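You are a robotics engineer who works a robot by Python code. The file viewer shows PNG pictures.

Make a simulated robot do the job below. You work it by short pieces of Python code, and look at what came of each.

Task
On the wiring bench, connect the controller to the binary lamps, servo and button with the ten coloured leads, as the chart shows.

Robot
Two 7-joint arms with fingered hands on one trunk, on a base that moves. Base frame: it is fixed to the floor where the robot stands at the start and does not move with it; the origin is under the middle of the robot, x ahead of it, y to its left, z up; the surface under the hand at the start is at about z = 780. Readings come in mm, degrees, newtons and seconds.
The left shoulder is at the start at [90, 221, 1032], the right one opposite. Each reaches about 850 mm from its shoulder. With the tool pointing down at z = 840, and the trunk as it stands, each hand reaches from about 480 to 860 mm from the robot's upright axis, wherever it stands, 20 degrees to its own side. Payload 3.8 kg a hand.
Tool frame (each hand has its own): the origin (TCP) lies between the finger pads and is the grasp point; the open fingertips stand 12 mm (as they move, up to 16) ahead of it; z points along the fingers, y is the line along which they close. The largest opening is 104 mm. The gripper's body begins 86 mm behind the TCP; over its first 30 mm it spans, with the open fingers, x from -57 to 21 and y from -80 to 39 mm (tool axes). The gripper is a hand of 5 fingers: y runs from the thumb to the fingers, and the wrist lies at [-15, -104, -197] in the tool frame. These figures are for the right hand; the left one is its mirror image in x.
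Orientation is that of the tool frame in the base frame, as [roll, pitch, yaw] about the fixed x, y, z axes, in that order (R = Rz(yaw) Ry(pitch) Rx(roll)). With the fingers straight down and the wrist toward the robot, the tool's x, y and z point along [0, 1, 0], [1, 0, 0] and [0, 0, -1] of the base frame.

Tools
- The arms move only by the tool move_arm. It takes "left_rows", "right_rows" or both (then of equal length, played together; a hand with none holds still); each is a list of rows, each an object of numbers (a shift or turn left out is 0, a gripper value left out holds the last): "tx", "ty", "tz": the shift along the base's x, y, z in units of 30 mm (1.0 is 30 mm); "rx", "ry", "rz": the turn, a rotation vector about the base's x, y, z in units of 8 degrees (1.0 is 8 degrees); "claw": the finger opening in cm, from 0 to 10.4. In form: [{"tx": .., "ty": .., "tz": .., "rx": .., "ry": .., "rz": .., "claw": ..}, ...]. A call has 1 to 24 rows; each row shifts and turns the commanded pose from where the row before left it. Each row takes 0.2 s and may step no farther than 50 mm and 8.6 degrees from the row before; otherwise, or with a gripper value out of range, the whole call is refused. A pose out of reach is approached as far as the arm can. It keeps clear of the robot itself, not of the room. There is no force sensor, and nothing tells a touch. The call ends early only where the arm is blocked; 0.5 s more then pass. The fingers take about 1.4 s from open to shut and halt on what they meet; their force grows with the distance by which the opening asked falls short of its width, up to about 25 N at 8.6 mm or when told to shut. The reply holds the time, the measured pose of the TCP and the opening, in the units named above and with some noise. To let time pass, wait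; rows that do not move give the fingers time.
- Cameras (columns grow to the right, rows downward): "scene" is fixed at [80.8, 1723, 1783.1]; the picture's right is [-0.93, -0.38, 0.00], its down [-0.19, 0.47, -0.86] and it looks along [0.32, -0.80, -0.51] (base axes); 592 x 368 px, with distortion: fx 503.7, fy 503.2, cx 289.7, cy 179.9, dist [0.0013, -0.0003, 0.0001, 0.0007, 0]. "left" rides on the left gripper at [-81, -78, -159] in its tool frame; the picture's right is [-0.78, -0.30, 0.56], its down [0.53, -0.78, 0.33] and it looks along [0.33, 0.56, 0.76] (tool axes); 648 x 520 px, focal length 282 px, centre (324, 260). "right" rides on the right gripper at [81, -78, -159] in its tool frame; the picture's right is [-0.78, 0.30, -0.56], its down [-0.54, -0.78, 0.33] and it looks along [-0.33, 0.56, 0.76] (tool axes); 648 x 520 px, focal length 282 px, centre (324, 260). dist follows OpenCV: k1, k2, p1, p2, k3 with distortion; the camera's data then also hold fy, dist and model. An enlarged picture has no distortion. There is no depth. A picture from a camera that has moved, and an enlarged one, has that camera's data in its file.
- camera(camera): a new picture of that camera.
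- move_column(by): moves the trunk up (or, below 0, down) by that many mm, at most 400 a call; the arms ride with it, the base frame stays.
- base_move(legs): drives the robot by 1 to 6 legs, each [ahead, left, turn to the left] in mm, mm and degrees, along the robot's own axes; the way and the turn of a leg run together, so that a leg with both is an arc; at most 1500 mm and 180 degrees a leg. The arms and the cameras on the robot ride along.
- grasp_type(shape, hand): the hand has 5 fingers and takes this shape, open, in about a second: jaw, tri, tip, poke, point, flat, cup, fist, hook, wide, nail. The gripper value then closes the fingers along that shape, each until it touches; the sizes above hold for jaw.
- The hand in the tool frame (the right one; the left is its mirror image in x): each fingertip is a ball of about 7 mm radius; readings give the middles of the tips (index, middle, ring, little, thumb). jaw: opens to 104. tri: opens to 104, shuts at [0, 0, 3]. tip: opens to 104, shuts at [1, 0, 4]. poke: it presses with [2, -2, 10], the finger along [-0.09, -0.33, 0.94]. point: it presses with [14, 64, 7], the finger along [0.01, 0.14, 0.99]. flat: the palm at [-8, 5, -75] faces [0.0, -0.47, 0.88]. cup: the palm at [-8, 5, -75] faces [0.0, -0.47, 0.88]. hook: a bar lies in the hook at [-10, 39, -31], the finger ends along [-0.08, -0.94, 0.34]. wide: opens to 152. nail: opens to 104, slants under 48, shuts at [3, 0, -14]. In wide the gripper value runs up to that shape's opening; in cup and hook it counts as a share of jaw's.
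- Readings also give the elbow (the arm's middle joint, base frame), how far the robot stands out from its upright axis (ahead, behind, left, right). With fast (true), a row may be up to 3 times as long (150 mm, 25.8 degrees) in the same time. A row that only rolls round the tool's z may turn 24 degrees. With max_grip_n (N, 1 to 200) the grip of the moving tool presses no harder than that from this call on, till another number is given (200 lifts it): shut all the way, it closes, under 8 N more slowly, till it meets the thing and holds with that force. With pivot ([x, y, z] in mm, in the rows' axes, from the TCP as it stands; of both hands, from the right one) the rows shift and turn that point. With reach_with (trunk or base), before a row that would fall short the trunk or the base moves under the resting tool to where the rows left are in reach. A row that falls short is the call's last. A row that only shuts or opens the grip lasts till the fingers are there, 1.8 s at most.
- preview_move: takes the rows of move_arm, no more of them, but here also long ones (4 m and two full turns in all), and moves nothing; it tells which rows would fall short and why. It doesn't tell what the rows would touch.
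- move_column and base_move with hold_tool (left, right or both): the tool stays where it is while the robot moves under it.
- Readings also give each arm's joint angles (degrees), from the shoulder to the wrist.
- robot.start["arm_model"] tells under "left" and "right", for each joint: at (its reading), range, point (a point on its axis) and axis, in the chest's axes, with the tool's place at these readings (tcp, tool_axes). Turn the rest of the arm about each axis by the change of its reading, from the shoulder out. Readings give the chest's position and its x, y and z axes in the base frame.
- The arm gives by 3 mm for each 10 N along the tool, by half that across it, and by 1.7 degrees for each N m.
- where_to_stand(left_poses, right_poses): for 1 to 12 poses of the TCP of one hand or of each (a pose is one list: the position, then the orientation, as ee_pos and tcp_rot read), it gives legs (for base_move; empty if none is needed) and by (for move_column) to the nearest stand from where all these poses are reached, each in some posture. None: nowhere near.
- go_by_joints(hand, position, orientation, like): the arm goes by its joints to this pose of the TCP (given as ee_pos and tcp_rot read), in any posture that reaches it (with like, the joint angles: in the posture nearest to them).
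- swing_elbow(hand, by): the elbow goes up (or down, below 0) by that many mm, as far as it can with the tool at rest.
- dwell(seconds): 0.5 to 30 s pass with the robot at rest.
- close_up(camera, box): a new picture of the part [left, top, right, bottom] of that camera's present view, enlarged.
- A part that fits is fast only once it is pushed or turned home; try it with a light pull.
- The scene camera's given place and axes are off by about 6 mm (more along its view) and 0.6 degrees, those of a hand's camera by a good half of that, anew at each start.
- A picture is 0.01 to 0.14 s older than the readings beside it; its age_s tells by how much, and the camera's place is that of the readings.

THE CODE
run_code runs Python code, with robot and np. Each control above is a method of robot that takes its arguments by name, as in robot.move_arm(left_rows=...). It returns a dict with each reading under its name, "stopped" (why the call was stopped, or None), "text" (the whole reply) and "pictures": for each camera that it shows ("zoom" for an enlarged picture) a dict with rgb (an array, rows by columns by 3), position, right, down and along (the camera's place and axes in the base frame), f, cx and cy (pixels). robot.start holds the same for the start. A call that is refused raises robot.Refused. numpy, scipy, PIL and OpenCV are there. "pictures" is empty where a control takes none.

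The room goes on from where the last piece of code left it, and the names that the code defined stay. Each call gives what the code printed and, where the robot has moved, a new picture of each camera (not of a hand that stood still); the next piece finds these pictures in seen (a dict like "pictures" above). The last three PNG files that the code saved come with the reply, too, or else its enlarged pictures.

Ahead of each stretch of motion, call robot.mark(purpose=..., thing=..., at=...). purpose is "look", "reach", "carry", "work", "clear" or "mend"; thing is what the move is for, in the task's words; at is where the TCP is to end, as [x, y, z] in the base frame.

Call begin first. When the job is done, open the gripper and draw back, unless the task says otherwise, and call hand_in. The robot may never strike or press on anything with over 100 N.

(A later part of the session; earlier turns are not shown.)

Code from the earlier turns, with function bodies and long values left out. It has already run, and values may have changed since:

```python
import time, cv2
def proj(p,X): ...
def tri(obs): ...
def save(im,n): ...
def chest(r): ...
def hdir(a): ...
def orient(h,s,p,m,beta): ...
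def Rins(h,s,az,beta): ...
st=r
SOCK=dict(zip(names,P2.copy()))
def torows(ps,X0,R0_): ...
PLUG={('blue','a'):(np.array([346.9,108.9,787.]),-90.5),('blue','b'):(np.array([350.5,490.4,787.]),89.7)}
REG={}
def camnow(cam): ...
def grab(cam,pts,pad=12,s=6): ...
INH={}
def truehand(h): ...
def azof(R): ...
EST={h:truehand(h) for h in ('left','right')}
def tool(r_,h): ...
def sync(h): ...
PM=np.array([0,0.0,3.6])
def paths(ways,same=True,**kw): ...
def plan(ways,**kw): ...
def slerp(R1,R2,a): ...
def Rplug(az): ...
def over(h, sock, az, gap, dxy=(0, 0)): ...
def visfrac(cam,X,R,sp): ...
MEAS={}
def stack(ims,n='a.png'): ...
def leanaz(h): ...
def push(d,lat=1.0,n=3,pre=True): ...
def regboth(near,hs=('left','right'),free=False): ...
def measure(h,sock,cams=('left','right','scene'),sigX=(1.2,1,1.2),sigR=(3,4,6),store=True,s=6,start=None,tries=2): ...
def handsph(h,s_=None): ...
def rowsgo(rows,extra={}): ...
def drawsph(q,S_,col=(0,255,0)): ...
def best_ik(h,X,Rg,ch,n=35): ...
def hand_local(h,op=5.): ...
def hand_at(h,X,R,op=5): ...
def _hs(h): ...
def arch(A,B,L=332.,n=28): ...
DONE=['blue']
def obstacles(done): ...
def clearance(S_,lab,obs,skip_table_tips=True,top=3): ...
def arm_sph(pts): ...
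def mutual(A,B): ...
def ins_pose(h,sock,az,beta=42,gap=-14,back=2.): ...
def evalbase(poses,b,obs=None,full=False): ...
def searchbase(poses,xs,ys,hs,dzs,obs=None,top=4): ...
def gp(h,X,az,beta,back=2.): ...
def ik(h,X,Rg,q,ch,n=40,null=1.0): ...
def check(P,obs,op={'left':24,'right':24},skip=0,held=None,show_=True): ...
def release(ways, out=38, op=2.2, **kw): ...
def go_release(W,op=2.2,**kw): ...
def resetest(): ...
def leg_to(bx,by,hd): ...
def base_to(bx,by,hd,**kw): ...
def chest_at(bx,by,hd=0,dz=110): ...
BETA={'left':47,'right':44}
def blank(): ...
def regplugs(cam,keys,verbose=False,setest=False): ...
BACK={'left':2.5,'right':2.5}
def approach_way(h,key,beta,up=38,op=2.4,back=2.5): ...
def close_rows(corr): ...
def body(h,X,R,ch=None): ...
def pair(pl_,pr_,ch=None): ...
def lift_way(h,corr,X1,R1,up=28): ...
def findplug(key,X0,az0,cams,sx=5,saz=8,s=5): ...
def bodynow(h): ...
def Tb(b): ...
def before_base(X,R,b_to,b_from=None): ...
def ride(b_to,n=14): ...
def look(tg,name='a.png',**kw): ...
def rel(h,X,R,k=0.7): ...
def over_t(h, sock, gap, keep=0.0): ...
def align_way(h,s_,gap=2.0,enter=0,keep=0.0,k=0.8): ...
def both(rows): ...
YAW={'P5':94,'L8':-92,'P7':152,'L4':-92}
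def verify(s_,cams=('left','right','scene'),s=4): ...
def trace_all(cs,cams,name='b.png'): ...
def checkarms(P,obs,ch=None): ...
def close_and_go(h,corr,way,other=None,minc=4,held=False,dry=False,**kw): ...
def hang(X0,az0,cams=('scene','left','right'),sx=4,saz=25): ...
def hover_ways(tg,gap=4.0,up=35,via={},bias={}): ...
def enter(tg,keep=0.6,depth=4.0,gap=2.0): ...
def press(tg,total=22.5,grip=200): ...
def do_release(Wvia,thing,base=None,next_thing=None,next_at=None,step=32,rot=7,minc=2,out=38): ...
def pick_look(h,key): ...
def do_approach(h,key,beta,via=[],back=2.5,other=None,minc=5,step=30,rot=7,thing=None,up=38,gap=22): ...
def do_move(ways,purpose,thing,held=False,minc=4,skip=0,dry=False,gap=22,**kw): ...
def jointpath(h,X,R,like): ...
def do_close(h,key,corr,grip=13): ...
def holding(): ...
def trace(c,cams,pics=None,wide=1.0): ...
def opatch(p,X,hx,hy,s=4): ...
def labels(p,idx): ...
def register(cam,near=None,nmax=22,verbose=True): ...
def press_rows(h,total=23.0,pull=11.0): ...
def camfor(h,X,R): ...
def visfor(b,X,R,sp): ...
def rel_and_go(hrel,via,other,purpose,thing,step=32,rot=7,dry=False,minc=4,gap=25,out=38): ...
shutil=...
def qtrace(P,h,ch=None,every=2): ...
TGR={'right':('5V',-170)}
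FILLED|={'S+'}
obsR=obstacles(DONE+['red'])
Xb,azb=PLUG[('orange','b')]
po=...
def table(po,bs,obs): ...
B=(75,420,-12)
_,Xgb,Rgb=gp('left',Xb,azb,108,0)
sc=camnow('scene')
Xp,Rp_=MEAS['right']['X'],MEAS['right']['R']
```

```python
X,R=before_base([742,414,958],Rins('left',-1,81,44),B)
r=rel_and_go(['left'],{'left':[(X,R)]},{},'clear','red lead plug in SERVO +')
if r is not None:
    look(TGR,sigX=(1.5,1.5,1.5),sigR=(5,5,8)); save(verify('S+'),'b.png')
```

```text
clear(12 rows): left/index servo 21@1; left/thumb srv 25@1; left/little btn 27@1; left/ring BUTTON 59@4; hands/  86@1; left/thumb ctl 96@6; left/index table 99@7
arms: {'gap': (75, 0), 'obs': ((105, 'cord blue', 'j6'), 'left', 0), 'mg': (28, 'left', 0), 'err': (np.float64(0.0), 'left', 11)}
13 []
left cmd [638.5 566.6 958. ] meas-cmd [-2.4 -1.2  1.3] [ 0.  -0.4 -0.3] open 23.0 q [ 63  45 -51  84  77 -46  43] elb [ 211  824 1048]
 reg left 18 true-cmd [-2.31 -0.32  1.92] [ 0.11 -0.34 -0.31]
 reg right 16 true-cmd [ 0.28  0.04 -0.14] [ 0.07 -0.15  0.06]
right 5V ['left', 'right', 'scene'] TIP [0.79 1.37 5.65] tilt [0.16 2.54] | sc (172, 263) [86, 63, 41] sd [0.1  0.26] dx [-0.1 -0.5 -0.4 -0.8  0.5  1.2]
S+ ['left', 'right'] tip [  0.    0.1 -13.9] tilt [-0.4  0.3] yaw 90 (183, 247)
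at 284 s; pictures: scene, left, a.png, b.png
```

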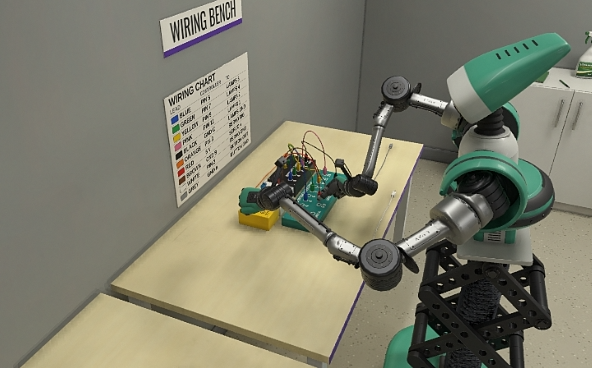

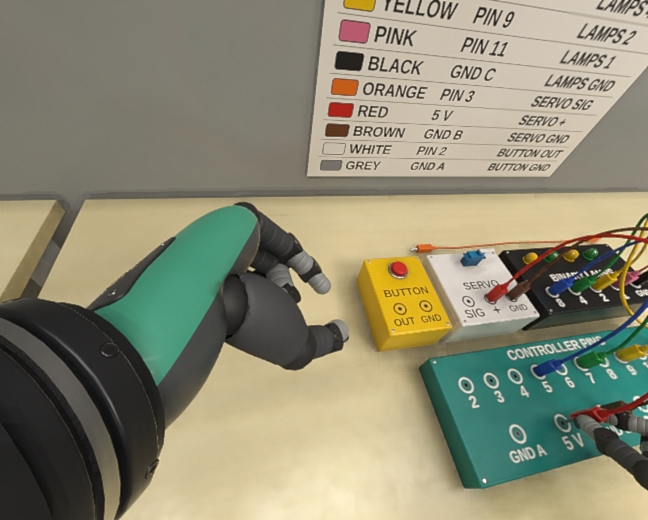

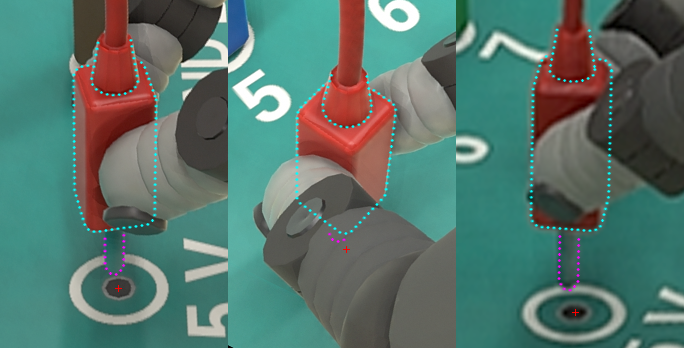

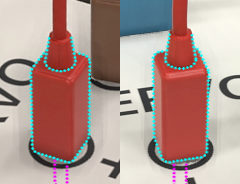

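```python
enter(TGR,keep=0.5,depth=3.5)
d=MEAS['right']['d']
if np.hypot(d[0],d[1])<0.7 and d[2]<-1.8:
    shutil.copy('a.png','b.png'); press(TGR)
```

```text
right cmd [529.2 297.9 845.2] meas-cmd [-0.2  0.1 -0.3] [ 0.3 -0.2  0. ] open 7.6 q [ 108   16 -134  108 -134   91   26] elb [ 334  136 1192]
 reg left 19 true-cmd [-2.37 -0.57  1.55] [ 0.1  -0.3  -0.32]
 reg right 15 true-cmd [-0.07 -0.55  0.49] [ 0.22 -0.13  0.05]
right 5V ['left', 'right', 'scene'] TIP [ 0.05 -0.22 -2.68] tilt [0.67 2.  ] | sc (165, 263) [86, 57, 30] sd [0.1  0.25] dx [ 0.1  0.  -0.2  0.5  0.7  0.6]
right cmd [529.5 298.6 833.2] meas-cmd [-1.  -0.9 -0.6] [ 0.3 -0.2  0.2] open 6.8 q [ 106   16 -135  107 -135   91   27] elb [ 338  135 1184]
 reg left 19 true-cmd [-1.98  0.28  1.54] [ 0.08 -0.3  -0.3 ]
 reg right 16 true-cmd [-1.04 -1.21  0.17] [ 0.25 -0.12  0.12]
right 5V ['left', 'right', 'scene'] TIP [  0.2    0.11 -14.12] tilt [1.32 1.19] | sc (152, 269) [67, 59, 37] sd [0.12 0.35] dx [ 0.7 -0.7 -0.8 -1.   0.5 -1.2]
at 289 s; pictures: scene, right, b.png, a.png
```

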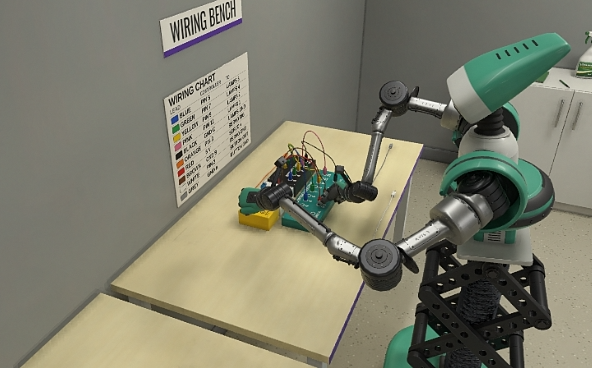

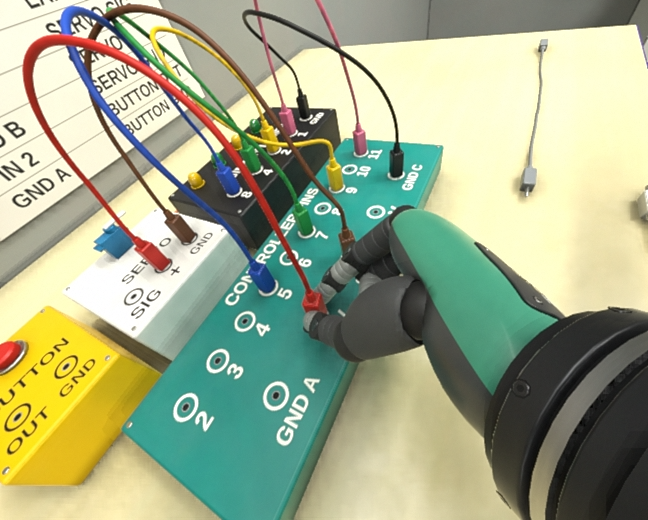

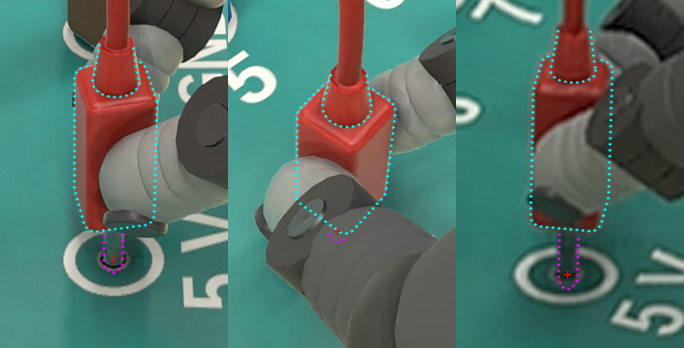

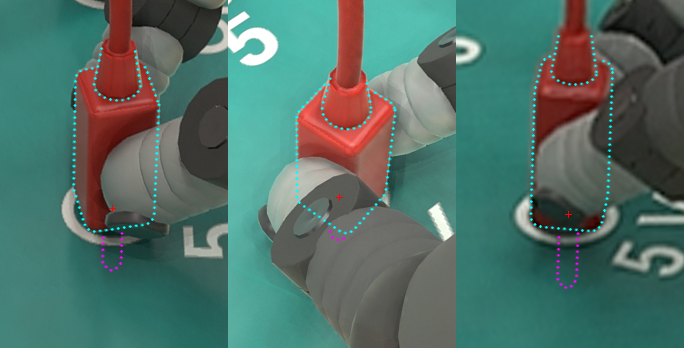

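```python
DONE.append('red'); FILLED|={'5V'}; YAW['5V']=-170
trace_all(['red','blue','brown'],('left','right','scene'),'b.png')
obs=obstacles(DONE); ch=chest_at(*B,110)
Lb=body('left',Xgb,Rgb,ch)[0]
for Xf_ in ([460,250,900],[440,290,900],[470,300,900],[420,330,890]):
    for lean,be in ((-150,44),(-150,20),(-150,0),(180,20)):
        R=Rins('right',-1,lean,be); A,a=body('right',np.array(Xf_,float),R,ch)
        if A is None: print(Xf_,lean,be,None); continue
        print(Xf_,lean,be,a[0].round().astype(int),round(a[1]),'gap',round(mutual(A,Lb)),clearance(*hand_at('right',np.array(Xf_,float),R,22),obs,top=1),before_base(Xf_,R,B)[0].round())
```

```text
red cost 90 top [612. 294. 993.]
blue cost 91 top [633. 271. 998.]
brown cost 127 top [639. 241. 993.]
[460, 250, 900] -150 44 None
[460, 250, 900] -150 20 [ 115   34 -120  136 -128   91  -19] 8 gap 155 [(63, 'cord brown', 'index')] [408. 336. 900.]
[460, 250, 900] -150 0 [ 122   22 -122  123 -104   90  -34] 21 gap 99 [(64, 'cord brown', 'index')] [408. 336. 900.]
[460, 250, 900] 180 20 [ 124   15 -125  123  -99   92    8] 21 gap 110 [(72, 'cord brown', 'index')] [408. 336. 900.]
[440, 290, 900] -150 44 None
[440, 290, 900] -150 20 [ 119   22 -121  136 -121   91   -9] 8 gap 119 [(80, 'cord red', 'index')] [378. 370. 900.]
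[440, 290, 900] -150 0 [ 124   13 -121  122  -98   89  -27] 22 gap 74 [(79, 'cord red', 'index')] [378. 370. 900.]
[440, 290, 900] 180 20 [ 125    6 -123  122  -93   91   13] 22 gap 80 [(88, 'cord red', 'thumb')] [378. 370. 900.]
[470, 300, 900] -150 44 [ 112   25 -128  139 -152   94    9] 5 gap 155 [(47, 'cord red', 'index')] [405. 387. 900.]
[470, 300, 900] -150 20 [ 118   20 -120  129 -120   89  -13] 15 gap 108 [(48, 'cord red', 'index')] [405. 387. 900.]
[470, 300, 900] -150 0 [ 122   11 -120  116  -98   89  -32] 26 gap 53 [(47, 'cord red', 'index')] [405. 387. 900.]
[470, 300, 900] 180 20 [ 123    5 -122  115  -94   92    9] 23 gap 59 [(58, 'cord red', 'index')] [405. 387. 900.]
[420, 330, 890] -150 44 [ 109   14 -128  142 -148  103   20] 2 gap 147 [(90, 'ctl', 'index')] [349. 403. 890.]
[420, 330, 890] -150 20 [ 120   10 -120  134 -115   91    0] 10 gap 84 [(90, 'ctl', 'index')] [349. 403. 890.]
[420, 330, 890] -150 0 [ 123    5 -119  121  -94   89  -21] 23 gap 45 [(90, 'ctl', 'index')] [349. 403. 890.]
[420, 330, 890] 180 20 [ 123   -2 -120  120  -90   92   19] 21 gap 54 [(97, 'ctl', 'index')] [349. 403. 890.]
at 289 s; pictures: b.png
```

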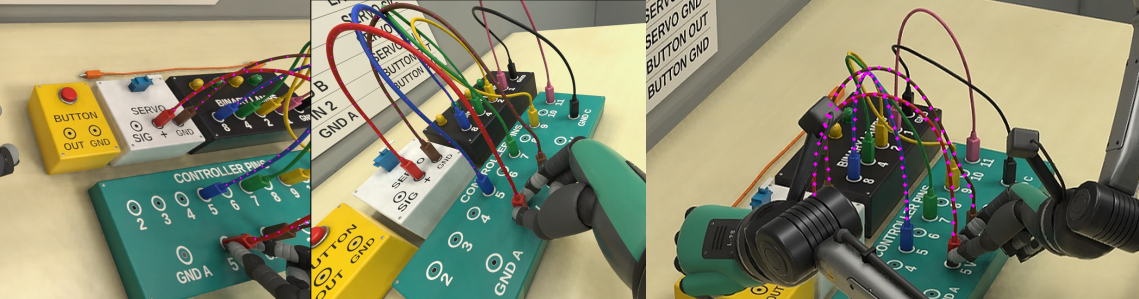

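```python
X,R=before_base([465,262,900],Rins('right',-1,-175,20),B)
r=rel_and_go(['right'],{'right':[(X,R)]},{},'clear','red lead plug in 5V')
if r is not None:
    o=check(ride(B),obstacles(DONE))
    if o[0][1][0]>15:
        robot.mark(purpose='reach',thing='orange lead plug',at=Xgb.tolist()); base_to(*B)
        regboth(SOCK['P3'])
        im=findplug(('orange','b'),Xb,azb,('left','scene'),sx=2,saz=3); save(np.hstack([im[:184],verify('5V')]),'a.png')
```

```text
clear(8 rows): right/index plug 5V 13@1; right/index cord red 17@1; right/index ctl 24@1; right/index cord brown 33@2; right/index table 99@6; hands/  193@7
arms: {'gap': (193, 7), 'obs': ((124, 'table', 'j6'), 'right', 0), 'mg': (17, 'right', 2), 'err': (np.float64(0.0), 'right', 7)}
9 []
right cmd [409.6 348.9 900. ] meas-cmd [-2.  -2.2 -1.6] [ 0.1  0.  -0.1] open 21.4 q [ 117   18 -120  123 -107   97    4] elb [ 328  131 1237]
clear(14 rows): right/thumb cord red 65@13; right/index cord brown 66@13; right/index plug GB 71@13; right/index ctl 84@9; right/index plug 5V 90@7; left/index BUTTON 94@11; left/index table 99@0
base [70.5, 419.2, -12.2] L [741. 412. 958.] R [464. 258. 897.] t 293.9
 reg left 20 true-cmd [-0.33 -0.17  0.74] [-0.04  0.1   0.02]
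 reg right 17 true-cmd [ 0.2  -0.02  0.77] [-0.03 -0.09 -0.05]
('orange', 'b') ['left', 'scene'] [815.9  326.79 787.2 ] 89.0 sc (153, 197) [91, 65] dx [-0.3  0.3 -0.1  0.3  0.2 -1.4]
5V ['right', 'scene'] tip [  0.3   0.1 -14.7] tilt [1.1 1.1] yaw -168 (129, 218)
at 294 s; pictures: scene, right, left, a.png
```

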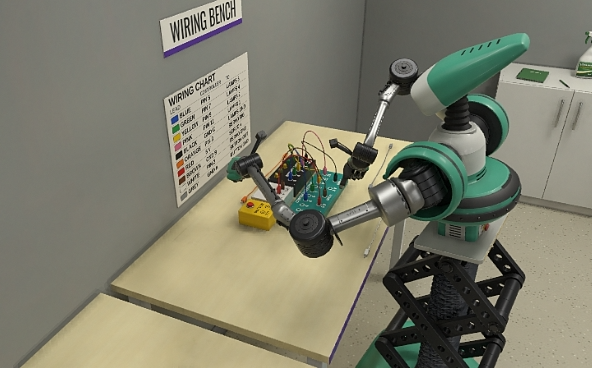

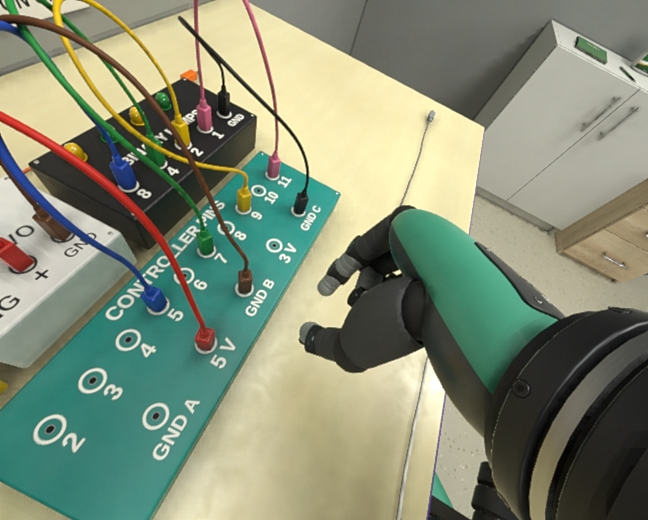

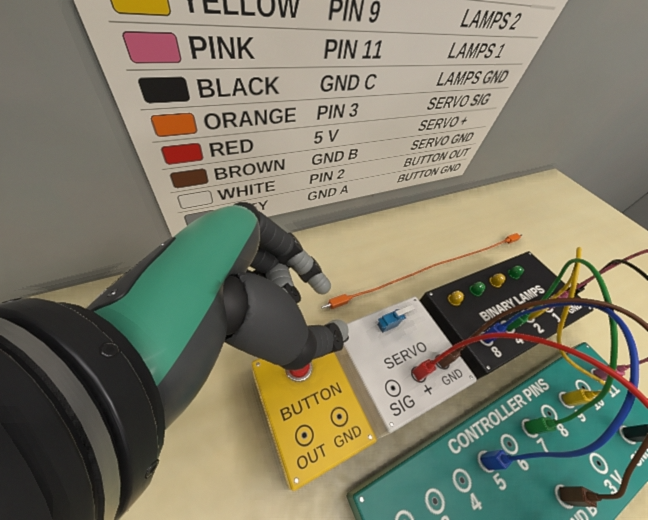

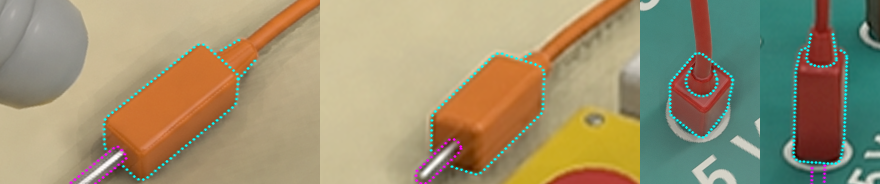

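```python
p=grab('left',[np.array([764,330,836.1])],pad=70,s=4); 
im=p['rgb'].copy()
for xx,col in ((760,(255,0,0)),(764,(0,0,255))):
    for u,v in proj(p,np.array([[xx,yy,836.1] for yy in range(256,370,6)],float)): cv2.circle(im,(int(u),int(v)),1,col,-1)
save(im,'a.png')
aw=approach_way('left',('orange','b'),108,up=60,back=0,op=2.3)
W={'left':[(np.array([800,365,910.]),slerp(EST['left'][1],aw[0][1],0.7),2.3)]+aw}
do_move(W,'reach','x',dry=True,step=26,rot=7); P=paths(W,step=26,rot=7); check(P,obstacles(DONE),op={'left':23,'right':23}); qtrace(P,'left',every=3)
S_,lab=hand_at('left',*aw[-1][:2],23); print([ (l,s.round()) for l,s in zip(lab,S_) if l=='thumb'])
```

```text
clear(11 rows): left/thumb srv 8@9; left/thumb servo 23@7; left/ring table 26@10; left/thumb btn 31@8; left/thumb BUTTON 77@2; hands/  176@5
arms: {'gap': (107, 10), 'obs': ((51, 'cord red', 'j6'), 'left', 10), 'mg': (28, 'left', 10), 'err': (np.float64(0.0), 'left', 10)}
[]
clear(11 rows): left/thumb srv 5@9; left/thumb servo 21@7; left/ring table 26@10; left/thumb btn 30@8; left/thumb BUTTON 74@2; hands/  176@5
0 [ 67  44 -56  82  75 -45  45] 62 0.0 [ 408.  761. 1056.]
3 [ 81  28 -74  62  63 -48  54] 51 0.0 [ 449.  679. 1088.]
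6 [ 82  12 -82  42  59 -44  55] 35 0.0 [ 451.  598. 1081.]
9 [ 78   7 -83  31  61 -37  50] 29 0.0 [ 442.  572. 1063.]
10 [ 78   7 -83  30  61 -37  50] 28 0.0 [ 442.  570. 1063.]
[('thumb', array([797., 327., 790.,   7.])), ('thumb', array([795., 328., 793.,   8.])), ('thumb', array([792., 330., 797.,   8.])), ('thumb', array([790., 331., 800.,   9.])), ('thumb', array([788., 332., 803.,   9.])), ('thumb', array([788., 332., 803.,   9.])), ('thumb', array([787., 333., 808.,   9.])), ('thumb', array([786., 335., 813.,  10.])), ('thumb', array([785., 336., 817.,  10.])), ('thumb', array([784., 338., 822.,  11.])), ('thumb', array([783., 340., 827.,  11.])), ('thumb', array([782., 341., 832.,  12.])), ('thumb', array([781., 343., 836.,  12.])), ('thumb', array([781., 343., 836.,  12.])), ('thumb', array([783., 345., 842.,  13.])), ('thumb', array([784., 346., 848.,  14.])), ('thumb', array([786., 348., 854.,  16.])), ('thumb', array([787., 350., 859.,  17.])), ('thumb', array([787., 350., 859.,  17.])), ('thumb', array([788., 353., 868.,  16.])), ('thumb', array([789., 356., 876.,  14.]))]
at 294 s; pictures: scene, a.png
```

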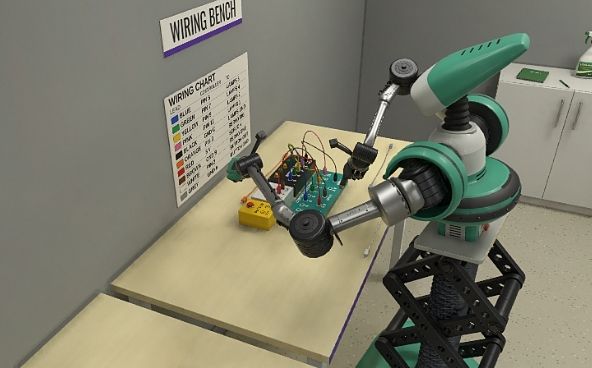

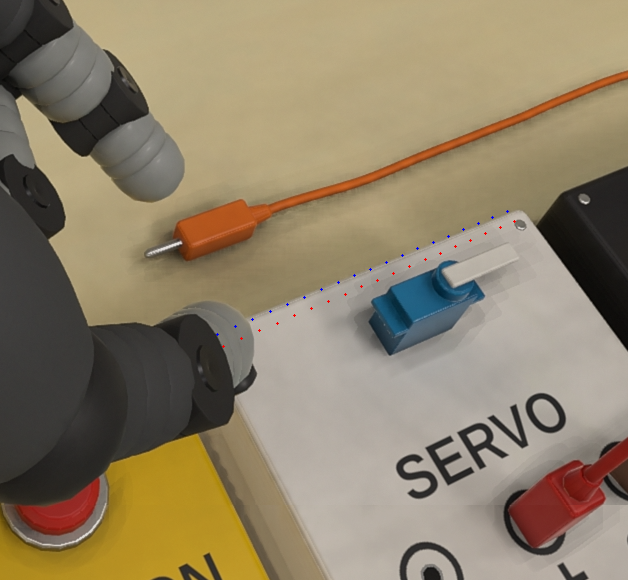

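```python
W={'left':[(w[0]+[1.2,0,0],*w[1:]) for w in W['left']]}
r=do_move(W,'reach','orange lead plug',step=26,rot=7)
if r is not None:
    corr,im=pick_look('left',('orange','b')); print(corr); save(im,'a.png')
```

```text
clear(11 rows): left/thumb srv 9@9; left/thumb servo 24@7; left/ring table 26@10; left/thumb btn 32@8; left/thumb BUTTON 77@2; hands/  177@5
arms: {'gap': (104, 10), 'obs': ((52, 'cord red', 'j6'), 'left', 9), 'mg': (27, 'left', 10), 'err': (np.float64(0.0), 'left', 10)}
left cmd [817.1 327.9 792.7] meas-cmd [-0.7 -0.2 -0. ] [-0.1 -0.3 -0.1] open 23.0 q [ 74   4 -65  28  48 -39  44] elb [ 434  562 1053]
left ('orange', 'b') ball-plug: up 2.1 side -1.2 back -0.6 sc (100, 118) dx [-0.   0.5 -1.5  0.1 -0.  -3. ]
[-1.22 -0.59 -0.57]
at 297 s; pictures: scene, left, a.png
```

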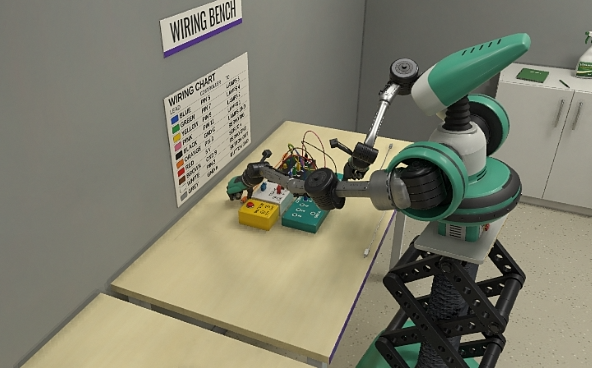

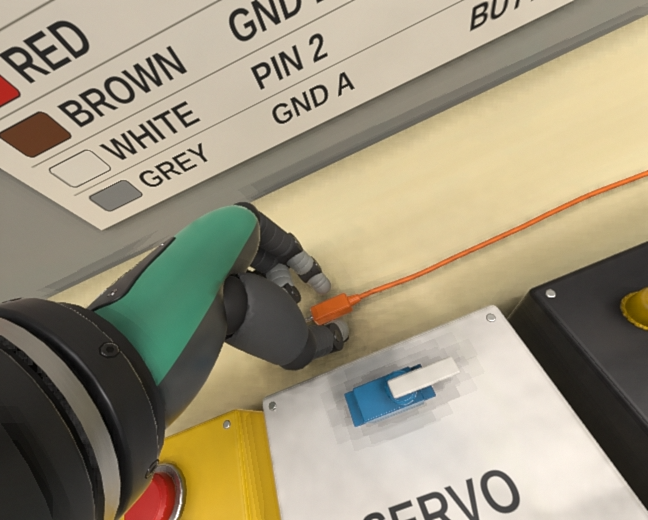

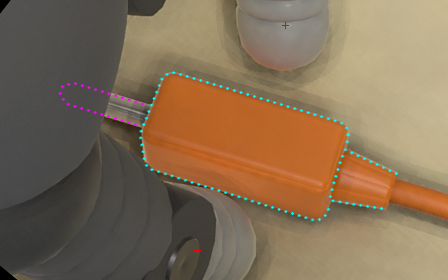

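```python
ok=do_close('left',('orange','b'),corr); print(ok)
X,R=EST['left']; xp,Rp=INH['left']; print((R@Rp).round(2), X+R@xp)
Xe=np.array([800,690,X[2]+0.8])
W={'left':[(X+[2,6,28],R,None,2.2),(np.array([818,450,835.]),R),(np.array([806,620,825.]),R),(Xe+[0,-6,10],R,None,2),(Xe,R,None,2)]}
do_move(W,'carry','orange lead',dry=True,step=28,rot=7); qtrace(paths(W,step=28,rot=7),'left',every=4)
```

```text
left cmd [815.9 327.3 792.2] meas-cmd [-0.9 -0.2 -0.1] [-0.1 -0.3 -0.1] open 7.1 q [ 73   5 -65  29  48 -40  45] elb [ 435  566 1052]
held? tips [-3.  10.3  4.4] [ -0.6 -11.4   2.3] sc (61, 90) dx [-0.2  0.3  0.1  9.5  0.6 -2.7]
True
[[ 0.05 -0.98  0.18]
 [-0.02  0.18  0.98]
 [-1.   -0.05 -0.01]] [815.55 325.56 787.42]
clear(18 rows): left/thumb srv 9@0; left/thumb btn 20@3; left/thumb servo 24@0; left/ring table 26@17; left/thumb BUTTON 30@4; hands/  190@1
arms: {'gap': (101, 0), 'obs': ((53, 'cord red', 'j6'), 'left', 0), 'mg': (27, 'left', 0), 'err': (np.float64(0.0), 'left', 17)}
[]
0 [ 74   5 -67  29  50 -40  45] 27 0.0 [ 434.  565. 1054.]
4 [ 76  22 -74  50  56 -44  50] 45 0.0 [ 442.  652. 1062.]
8 [ 73  39 -73  61  64 -43  42] 59 0.0 [ 422.  735. 1066.]
12 [ 68  50 -67  62  75 -41  26] 60 0.0 [ 392.  788. 1066.]
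16 [ 62  52 -61  55  85 -39   9] 53 0.0 [ 378.  799. 1055.]
17 [ 61  52 -60  54  86 -39   8] 52 0.0 [ 378.  799. 1053.]
at 299 s; pictures: scene, left, a.png
```

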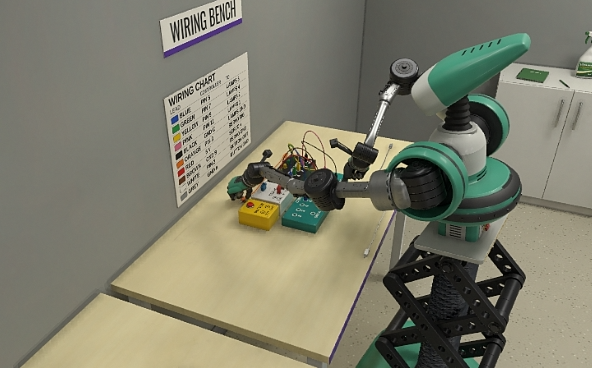

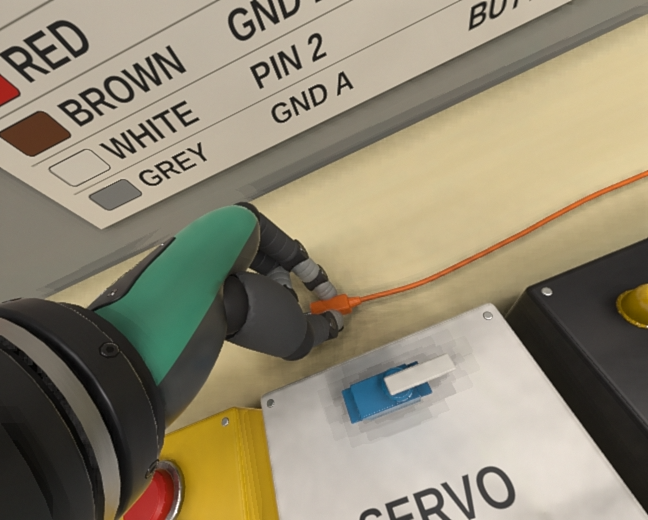

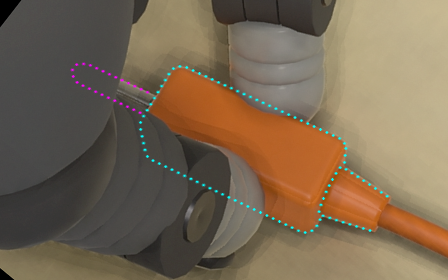

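```python
W={'left':[(X+[3,6,20],R,None,2),(np.array([822,450,826.]),R),(np.array([810,600,808.]),R),(Xe+[1,-12,6],R,None,2),(Xe,R,None,2)]}
r=do_move(W,'carry','orange lead',step=26,rot=7)
if r is not None:
    t,Rt=truehand('left'); xp,Rp=INH['left']; f=np.array(st['left_fingertips']); print(f[0],f[4])
    Xp=t+Rt@xp
    im=findplug(('orange','b'),Xp,azof(Rt@Rp),('left','scene'),sx=2,saz=8); save(im,'a.png')
```

```text
clear(19 rows): left/thumb srv 9@0; left/thumb btn 18@3; left/thumb servo 24@0; left/ring table 26@18; left/thumb BUTTON 29@4; hands/  192@1
arms: {'gap': (100, 0), 'obs': ((53, 'cord red', 'j6'), 'left', 0), 'mg': (26, 'left', 0), 'err': (np.float64(0.0), 'left', 18)}
left cmd [800. 690. 793.] meas-cmd [-1.3  1.   1.2] [-0.2 -0.2 -0.2] open 6.5 q [ 59  52 -56  56  83 -40   8] elb [ 374  800 1046]
[-3.  10.3  4.4] [ -1.9 -11.4   3.2]
('orange', 'b') ['left', 'scene'] [798.21 687.41 788.21] 85.6 sc (69, 142) [60, 6] dx [-1.3 -1.  -1.2 -6.2  4.3  1.8]
at 303 s; pictures: scene, left, a.png
```

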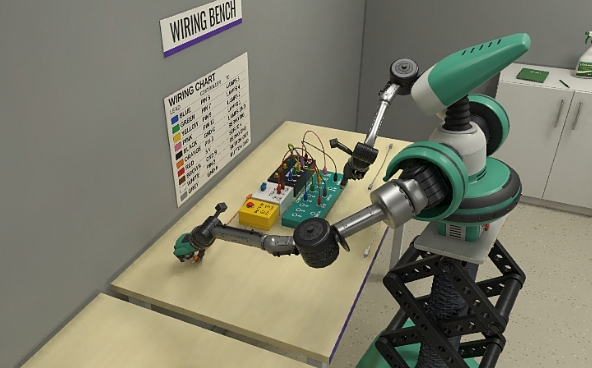

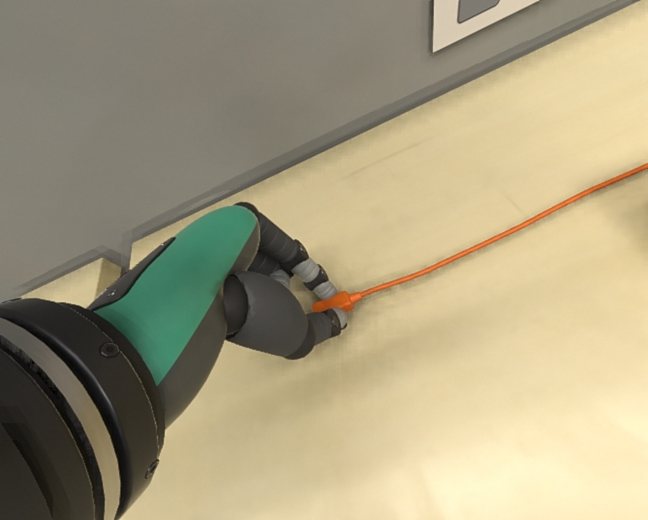

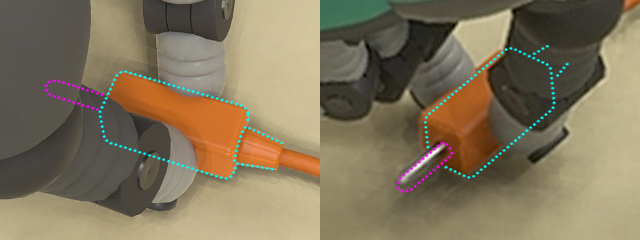

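```python
PLUG[('orange','b')]=(np.array([798.8,687.5,786.9]),88.0)
BETA['left']=44; BACK['left']=2.5
_,Xg,Rg=gp('left',*PLUG[('orange','b')],44,2.5); X,R=EST['left']
W={'left':[((X+Xg)/2+[0,0,4],slerp(R,Rg,0.5),2.4),(Xg+[0,0,0.5],Rg,2.4)]}
do_move(W,'reach','x',dry=True,step=26,rot=7)
rows=plan(W,step=26,rot=7); rows['left_rows']=[{'claw':2.4}]+rows['left_rows']
robot.mark(purpose='reach',thing='orange lead plug, new grip for plugging',at=Xg.tolist())
rowsgo(rows)
im=findplug(('orange','b'),*PLUG[('orange','b')],('left','scene'),sx=2,saz=4); save(im,'b.png')
corr,im=pick_look('left',('orange','b')); print(corr); save(im,'a.png')
```

```text
clear(11 rows): left/camera btn 18@10; left/middle table 28@0; left/camera BUTTON 52@10; hands/  261@10
arms: {'gap': (220, 10), 'obs': ((77, 'btn', 'j6'), 'left', 10), 'mg': (45, 'left', 10), 'err': (np.float64(0.0), 'left', 10)}
[]
left cmd [798.6 682.4 791.3] meas-cmd [-0.9  0.9  1.5] [-0.  -0.4  0. ] open 21.5 q [ 71  36 -83  59  15 -71  40] elb [ 422  719 1050]
('orange', 'b') ['left', 'scene'] [799.34 688.09 786.29] 89.0 sc (88, 181) [78, 31] dx [ 0.6 -0.5  0.6 -1.  -0.   0.3]
left ('orange', 'b') ball-plug: up 3.9 side 1.4 back 1.9 sc (78, 91) dx [-0.5  0.9 -1.5 -0.3  0.1 -0.2]
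[ 1.43 -0.58 -2.35]
at 307 s; pictures: scene, left, b.png, a.png
```

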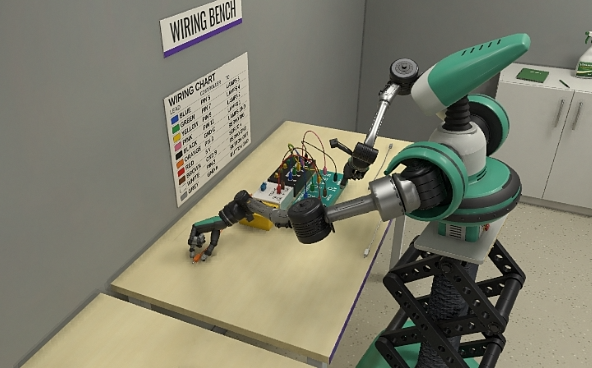

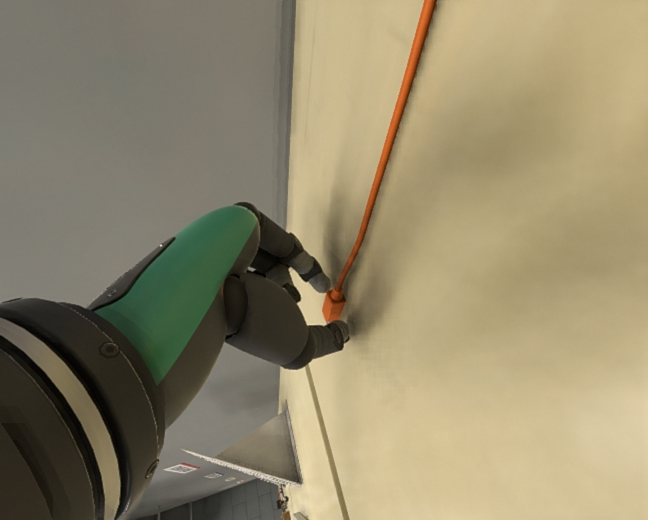

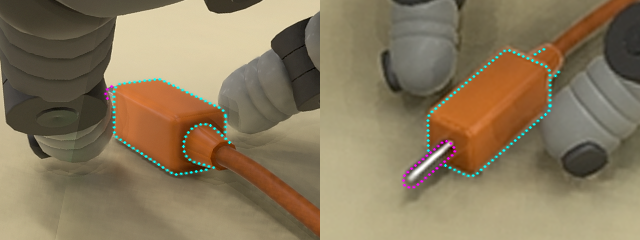

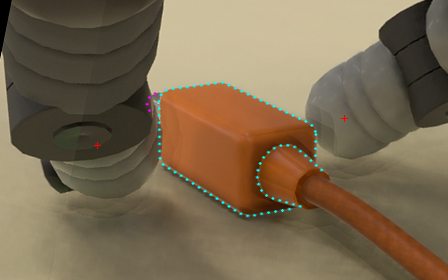

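```python
robot.mark(purpose='reach',thing='orange lead plug',at=(EST['left'][0]+corr).tolist())
ok=do_close('left',('orange','b'),corr); print(ok)
X,R=EST['left']; Rl=Rins('left',-1,90,44)
Rr=Rins('right',-1,-150,40)
W={'left':[(X+[0,4,28],slerp(R,Rl,0.06),None,2.2),(np.array([797,715,920.]),slerp(R,Rl,0.7)),(np.array([785,715,1030.]),Rl),(np.array([745,680,1130.]),Rl),(np.array([640,590,1168.]),Rl),(np.array([575,545,1170.]),Rl,None,3),(np.array([565,537,1170.]),Rl,None,1.5)],
   'right':[(np.array([465,340,900.]),slerp(EST['right'][1],Rr,0.4)),(np.array([490,425,905.]),Rr,2.6)]}
do_move(W,'carry','orange lead',dry=True,step=34,rot=7); P=paths(W,step=34,rot=7); qtrace(P,'left',every=3); qtrace(P,'right',every=5)
```

```text
left cmd [800.1 681.8 788.9] meas-cmd [-0.5  1.2  2. ] [-0.  -0.5  0. ] open 0.0 q [ 71  35 -82  58  15 -70  40] elb [ 422  716 1046]
held? tips [-1.   9.5  6.4] [ -0.5 -12.9   4.3] sc (58, 69) dx [ 0.2  2.2 -2.5 -0.1  1.2  8.3]
True
clear(28 rows): left/camera btn 23@0; left/middle table 32@0; left/camera BUTTON 54@0; right/index cord red 60@6; right/index cord brown 68@0; right/index plug 5V 71@7; right/index plug GB 72@0
arms: {'gap': (140, 27), 'obs': ((85, 'btn', 'j6'), 'left', 0), 'mg': (17, 'left', 27), 'err': (np.float64(0.0), 'right', 27)}
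Traceback (most recent call last):
  File "code180", line 7, in <module>
    do_move(W,'carry','orange lead',dry=True,step=34,rot=7); P=paths(W,step=34,rot=7); qtrace(P,'left',every=3); qtrace(P,'right',every=5)
    ~~~~~~~^^^^^^^^^^^^^^^^^^^^^^^^^^^^^^^^^^^^^^^^^^^^^^^^
  File "code96", line 28, in do_move
    if dry: t_=robot.preview_move(**plan(ways,**kw))['text']; print([l for l in t_.split('\n') if 'short' in l]); return None
               ~~~~~~~~~~~~~~~~~~^^^^^^^^^^^^^^^^^^^
Refused: the rows must be a list of 1 to 24 entries
at 308 s; pictures: scene, left, a.png
```

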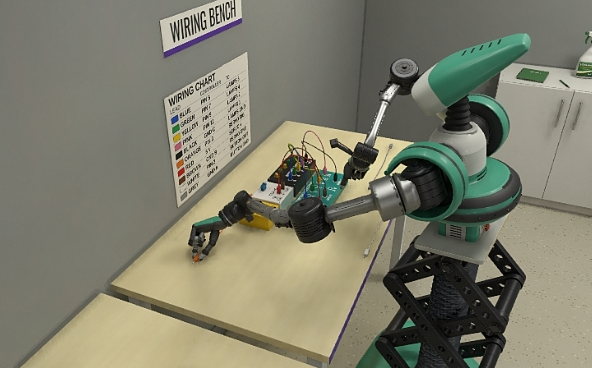

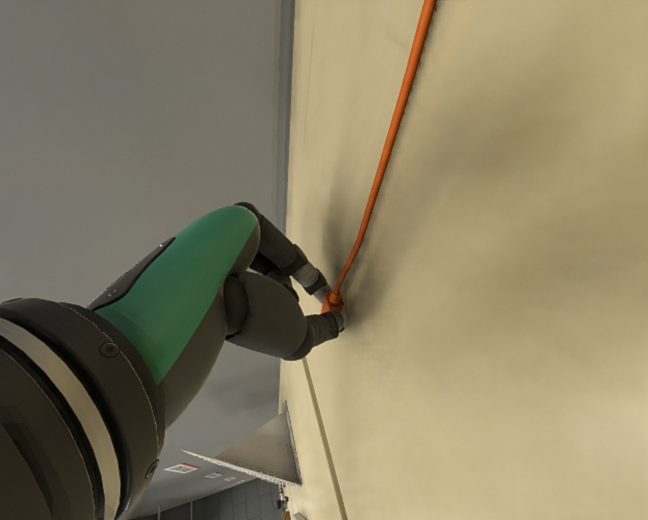

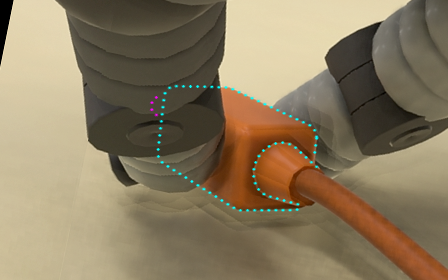

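```python
W1={'left':W['left'][:3],'right':W['right'][:1]}
r=do_move(W1,'carry','orange lead',step=30,rot=7)
f=np.array(st['left_fingertips']); print(f[0],f[4])
t,Rt=truehand('left'); save(measure('left','SIG',sigX=(2,2,2),sigR=(8,8,10)),'a.png')
```

```text
clear(16 rows): left/camera btn 22@0; left/middle table 32@0; left/camera BUTTON 54@0; right/index cord red 60@8; right/index cord brown 68@0; right/index plug 5V 71@8; right/index plug GB 72@0
arms: {'gap': (185, 15), 'obs': ((84, 'btn', 'j6'), 'left', 0), 'mg': (21, 'right', 0), 'err': (np.float64(0.0), 'right', 15)}
left cmd [ 785.  715. 1030.] meas-cmd [-3.5  0.1  2.1] [0.1 0.1 0. ] open 2.9 q [ 67  64 -40  62 105 -61  12] elb [ 354  844 1103]
right cmd [465. 340. 900.] meas-cmd [0.5 1.6 2.3] [ 0.1  0.1 -0.3] open 21.4 q [ 115    7 -117  122 -113   97    9] elb [ 349  122 1232]
[-1.3  9.1  4.5] [ -0.3 -12.8   3.2]
left SIG ['left'] TIP [ 95.11 366.37 165.3 ] tilt [-0.86  1.42] | sc (53, 69) [55] sd [0.67 1.57] dx [ 0.2 -0.3  1.3 -0.9 -2.4 -2.8]
at 313 s; pictures: scene, right, left, a.png
```

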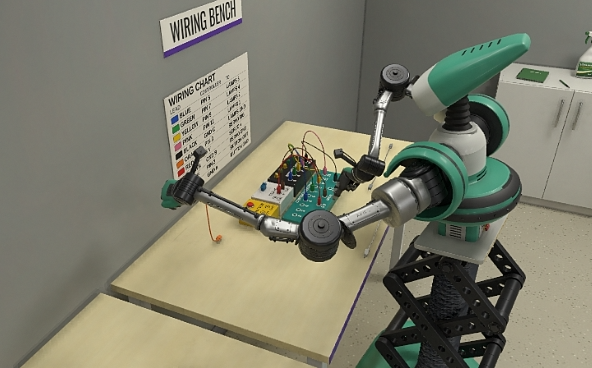

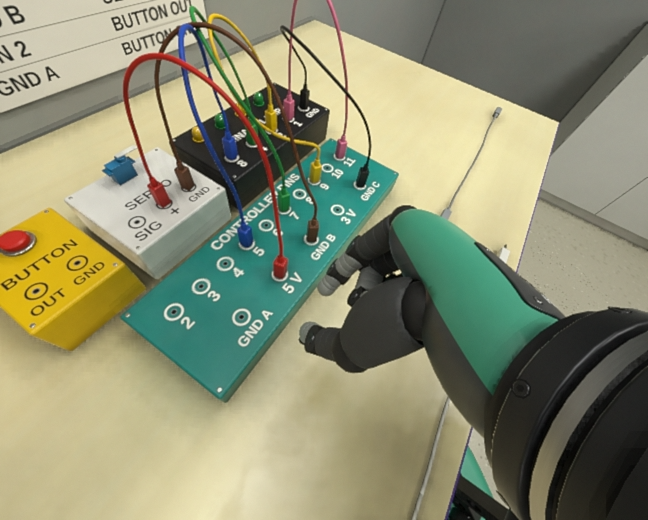

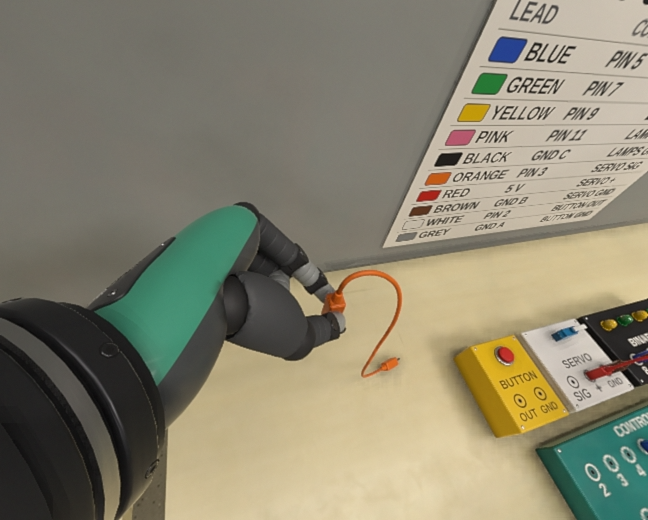

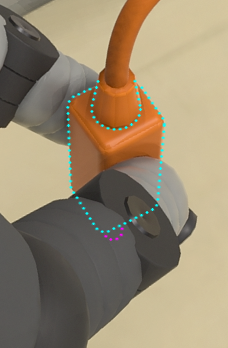

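```python
from scipy.interpolate import PchipInterpolator
def glide(h,pts,R1,n=18,ramp=6,claw=None):
    X0,R0=EST[h]; Q=np.vstack([X0]+[np.array(p,float) for p in pts]); s=np.r_[0,np.cumsum(np.linalg.norm(np.diff(Q,axis=0),axis=1))]; f=PchipInterpolator(s/s[-1],Q)
    k=np.arange(n)+0.5; v=np.minimum(1,np.minimum(k,n-k)/ramp); u=np.cumsum(v)/v.sum()
    return [(f(a),slerp(R0,R1,a),claw) for a in u]
def play(P,purpose,thing,held=False,minc=4,gap=22,op={'left':6,'right':6},dry=False):
    obs=obstacles(DONE); o=check(P,obs,op=op,held=held); w=checkarms(P,obs); rows={h+'_rows':torows(v,*tool(st,h)) for h,v in P.items()}
    sh=[l for l in robot.preview_move(**rows)['text'].split('\n') if 'short' in l]; print(sh)
    if dry or sh or min(a[1][0] for a in o if a[0][0]!='span')<minc or w['gap'][0]<gap or w['obs'][0][0]<minc: print('NOT MOVED'); return None
    h=list(P)[0]; robot.mark(purpose=purpose,thing=thing,at=P[h][-1][0].tolist()); return rowsgo(rows)
print(paths({'right':W['right'][1:]},step=30,rot=7)['right'][0])
P={'left':glide('left',[[772,705,1120],[690,630,1166],[568,530,1170]],Rl,n=18),'right':glide('right',[[485,415,905]],Rr,n=18,claw=2.6)}
r=play(P,'carry','orange lead',op={'left':6,'right':26})
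blank()
```

```text
(array([469.17, 354.17, 900.83]), array([[ 0.83,  0.3 ,  0.47],
       [ 0.25, -0.95,  0.17],
       [ 0.5 , -0.02, -0.87]]), 2.6)
clear(18 rows): right/index cord red 60@0; right/index plug 5V 71@0; right/index ctl 77@0; left/index table 99@0; right/index table 99@14; hands/  152@17; left/index cord red 284@17
arms: {'gap': (147, 17), 'obs': ((208, 'table', 'j6'), 'right', 15), 'mg': (18, 'left', 17), 'err': (np.float64(0.0), 'right', 17)}
[]
left cmd [ 568.  530. 1170.] meas-cmd [-1.2  1.3  0.4] [0.1 0.2 0.1] open 1.9 q [ 73  88 -38 127  96 -58  70] elb [ 260  904 1170]
right cmd [485. 415. 905.] meas-cmd [ 0.4 -0.   1.7] [-0.1  0.1 -0.2] open 24.2 q [ 111    0 -118  120 -132   95   10] elb [ 356  160 1216]
at 318 s; pictures: scene, right, left, a.png
```

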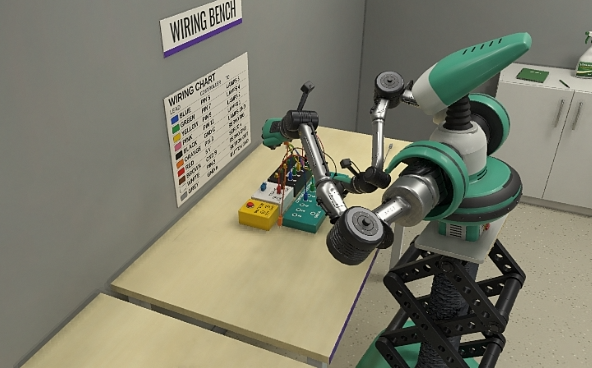

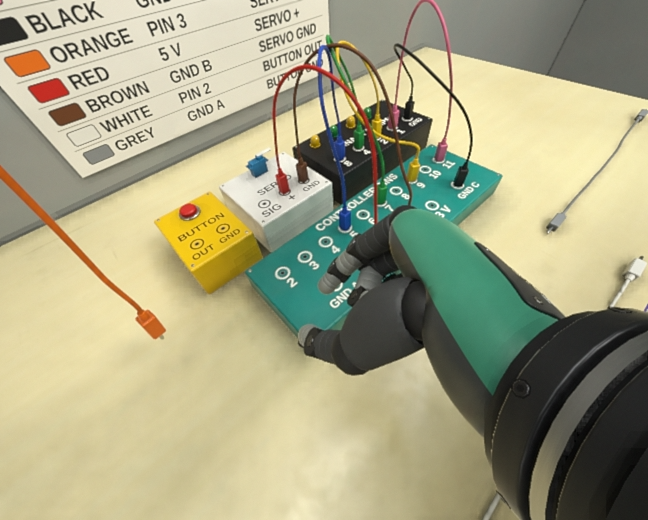

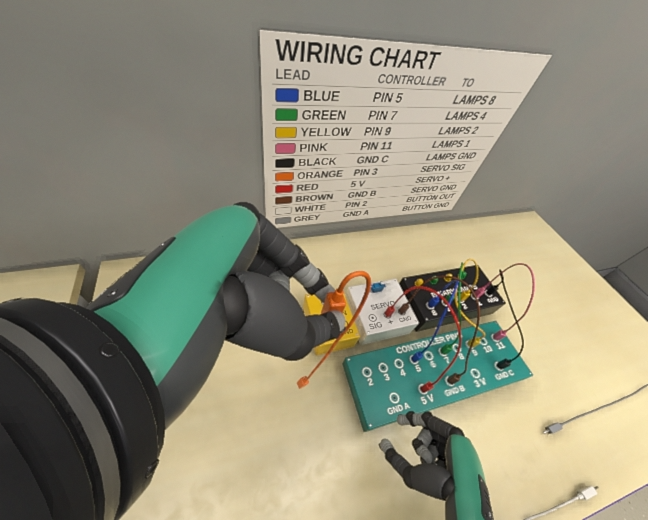

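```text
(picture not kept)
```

```python
import time
def orange_blob(cam,near,rad=28):
    p=robot.camera(camera=cam); pic=p['pictures'][cam]; hsv=cv2.cvtColor(pic['rgb'],cv2.COLOR_RGB2HSV).astype(int)
    m=((abs(hsv[...,0]*2-23)<9)&(hsv[...,1]>160)&(hsv[...,2]>110)).astype(np.uint8); k=3 if cam!='right' else 7
    m=cv2.erode(m,np.ones((k,k),np.uint8)); ys,xs=np.nonzero(m); s=np.hypot(xs-near[0],ys-near[1])<rad
    return (np.array([xs[s].mean(),ys[s].mean()]) if s.any() else None),p.get('clock')
for i in range(6):
    print(orange_blob('right',(150,322),70)); time.sleep(0.25)
blank()
```

```text
(array([183.15, 319.3 ]), None)
(array([184.88, 318.96]), None)
(array([185.32, 318.49]), None)
(array([185.39, 318.54]), None)
(array([185.39, 318.54]), None)
(array([185.4, 318.5]), None)
at 321 s; pictures: a.png
```

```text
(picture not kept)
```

```python
robot.dwell(seconds=0.5) if False else None
for c in ('left','right','scene'):
    if c in globals().get('BASEP',{}): pass
blank()
```

```text
at 321 s; pictures: a.png
```

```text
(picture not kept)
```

```python
REG.clear(); regboth(SOCK['GA'])
ub,_=orange_blob('right',(185,318),40); ul,_=orange_blob('left',(315,385),30); print(ub,ul)
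X0,e=tri([(camnow('right'),*ub),(camnow('left'),*ul)]); print(X0,e)
best=None
for az0 in (-180,-150,-120):
    X,R,az,im=hang(X0,az0,sx=3,saz=15)
save(im,'a.png')
```

```text
reg left 20 true-cmd [-0.77  1.09  0.23] [0.05 0.2  0.18]
 reg right 17 true-cmd [0.23 0.57 2.29] [-0.04  0.06 -0.26]
[185.4 318.5] [320.24 388.82]
[574.21 494.2  872.75] [0.14776821344154245, 0.1477682134413758]
hang ['scene', 'left', 'right'] [573.2  494.09 869.97] tilt [1.1 2.4] az -171.6 (197, 330)
hang ['scene', 'left', 'right'] [573.19 494.1  869.99] tilt [1.1 2.4] az -171.5 (196, 330)
hang ['scene', 'left', 'right'] [573.18 494.08 870.  ] tilt [1.1 2.3] az -81.9 (183, 329)
at 321 s; pictures: a.png
```

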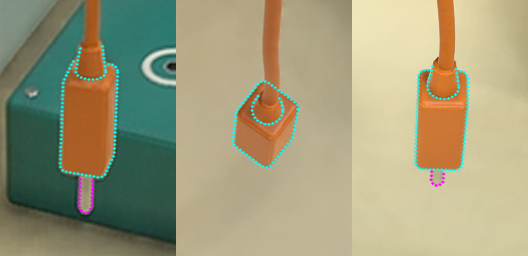

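```python
X,R,az,im=hang(X0,-171,sx=2,saz=10); Xh,Rh_=X,R
def hang_way(h,Xh,Rh_,lean,beta=44,back=2.5,out=40):
    p=Rh_[:,2]; m=hdir(lean); m=m-p*(m@p); m/=np.linalg.norm(m); Rg=orient(h,-1,p,m,beta); Bc=Xh-p*back+m*1.2; Xg=Bc-Rg@PM
    BETA[h]=beta; BACK[h]=back
    return [(Xg-Rg[:,2]*out,Rg,2.8),(Xg-Rg[:,2]*10,Rg,2.8,1.8),(Xg,Rg,2.8,1.8)]
for lean in (-171,-167):
    W={'right':hang_way('right',Xh,Rh_,lean)}; do_move(W,'reach','x',dry=True,step=26,rot=7); qtrace(paths(W,step=26,rot=7),'right',every=3)
blank()
```

```text
hang ['scene', 'left', 'right'] [573.22 494.09 869.98] tilt [1.  2.4] az -171.6 (197, 330)
clear(9 rows): right/little ctl 67@8; right/index btn 80@8; right/little table 84@8; hands/  93@4; right/index cord red 103@0
arms: {'gap': (90, 4), 'obs': ((168, 'table', 'j6'), 'right', 8), 'mg': (2, 'right', 5), 'err': (np.float64(0.0), 'right', 8)}
[]
0 [ 111   -4 -118  117 -130   95   12] 19 0.0 [ 362.  175. 1217.]
3 [ 102  -18 -114   91 -125  102   14] 5 0.0 [ 362.  248. 1173.]
6 [  93  -21 -112   79 -133  102    9] 2 0.0 [ 358.  262. 1130.]
8 [  90  -20 -111   77 -137  103    7] 3 0.0 [ 356.  261. 1117.]
clear(9 rows): right/little ctl 64@8; right/index btn 79@8; right/little table 83@8; hands/  95@4; right/index cord red 103@0
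arms: {'gap': (92, 4), 'obs': ((167, 'table', 'j6'), 'right', 8), 'mg': (5, 'right', 8), 'err': (np.float64(0.0), 'right', 8)}
[]
0 [ 111   -3 -118  117 -130   94   12] 20 0.0 [ 362.  174. 1218.]
3 [ 103  -16 -114   94 -127  101   13] 7 0.0 [ 364.  238. 1175.]
6 [  94  -18 -113   82 -135  100    8] 5 0.0 [ 361.  251. 1133.]
8 [  91  -18 -112   81 -138  101    6] 5 0.0 [ 360.  250. 1121.]
at 321 s; pictures: scene, a.png
```

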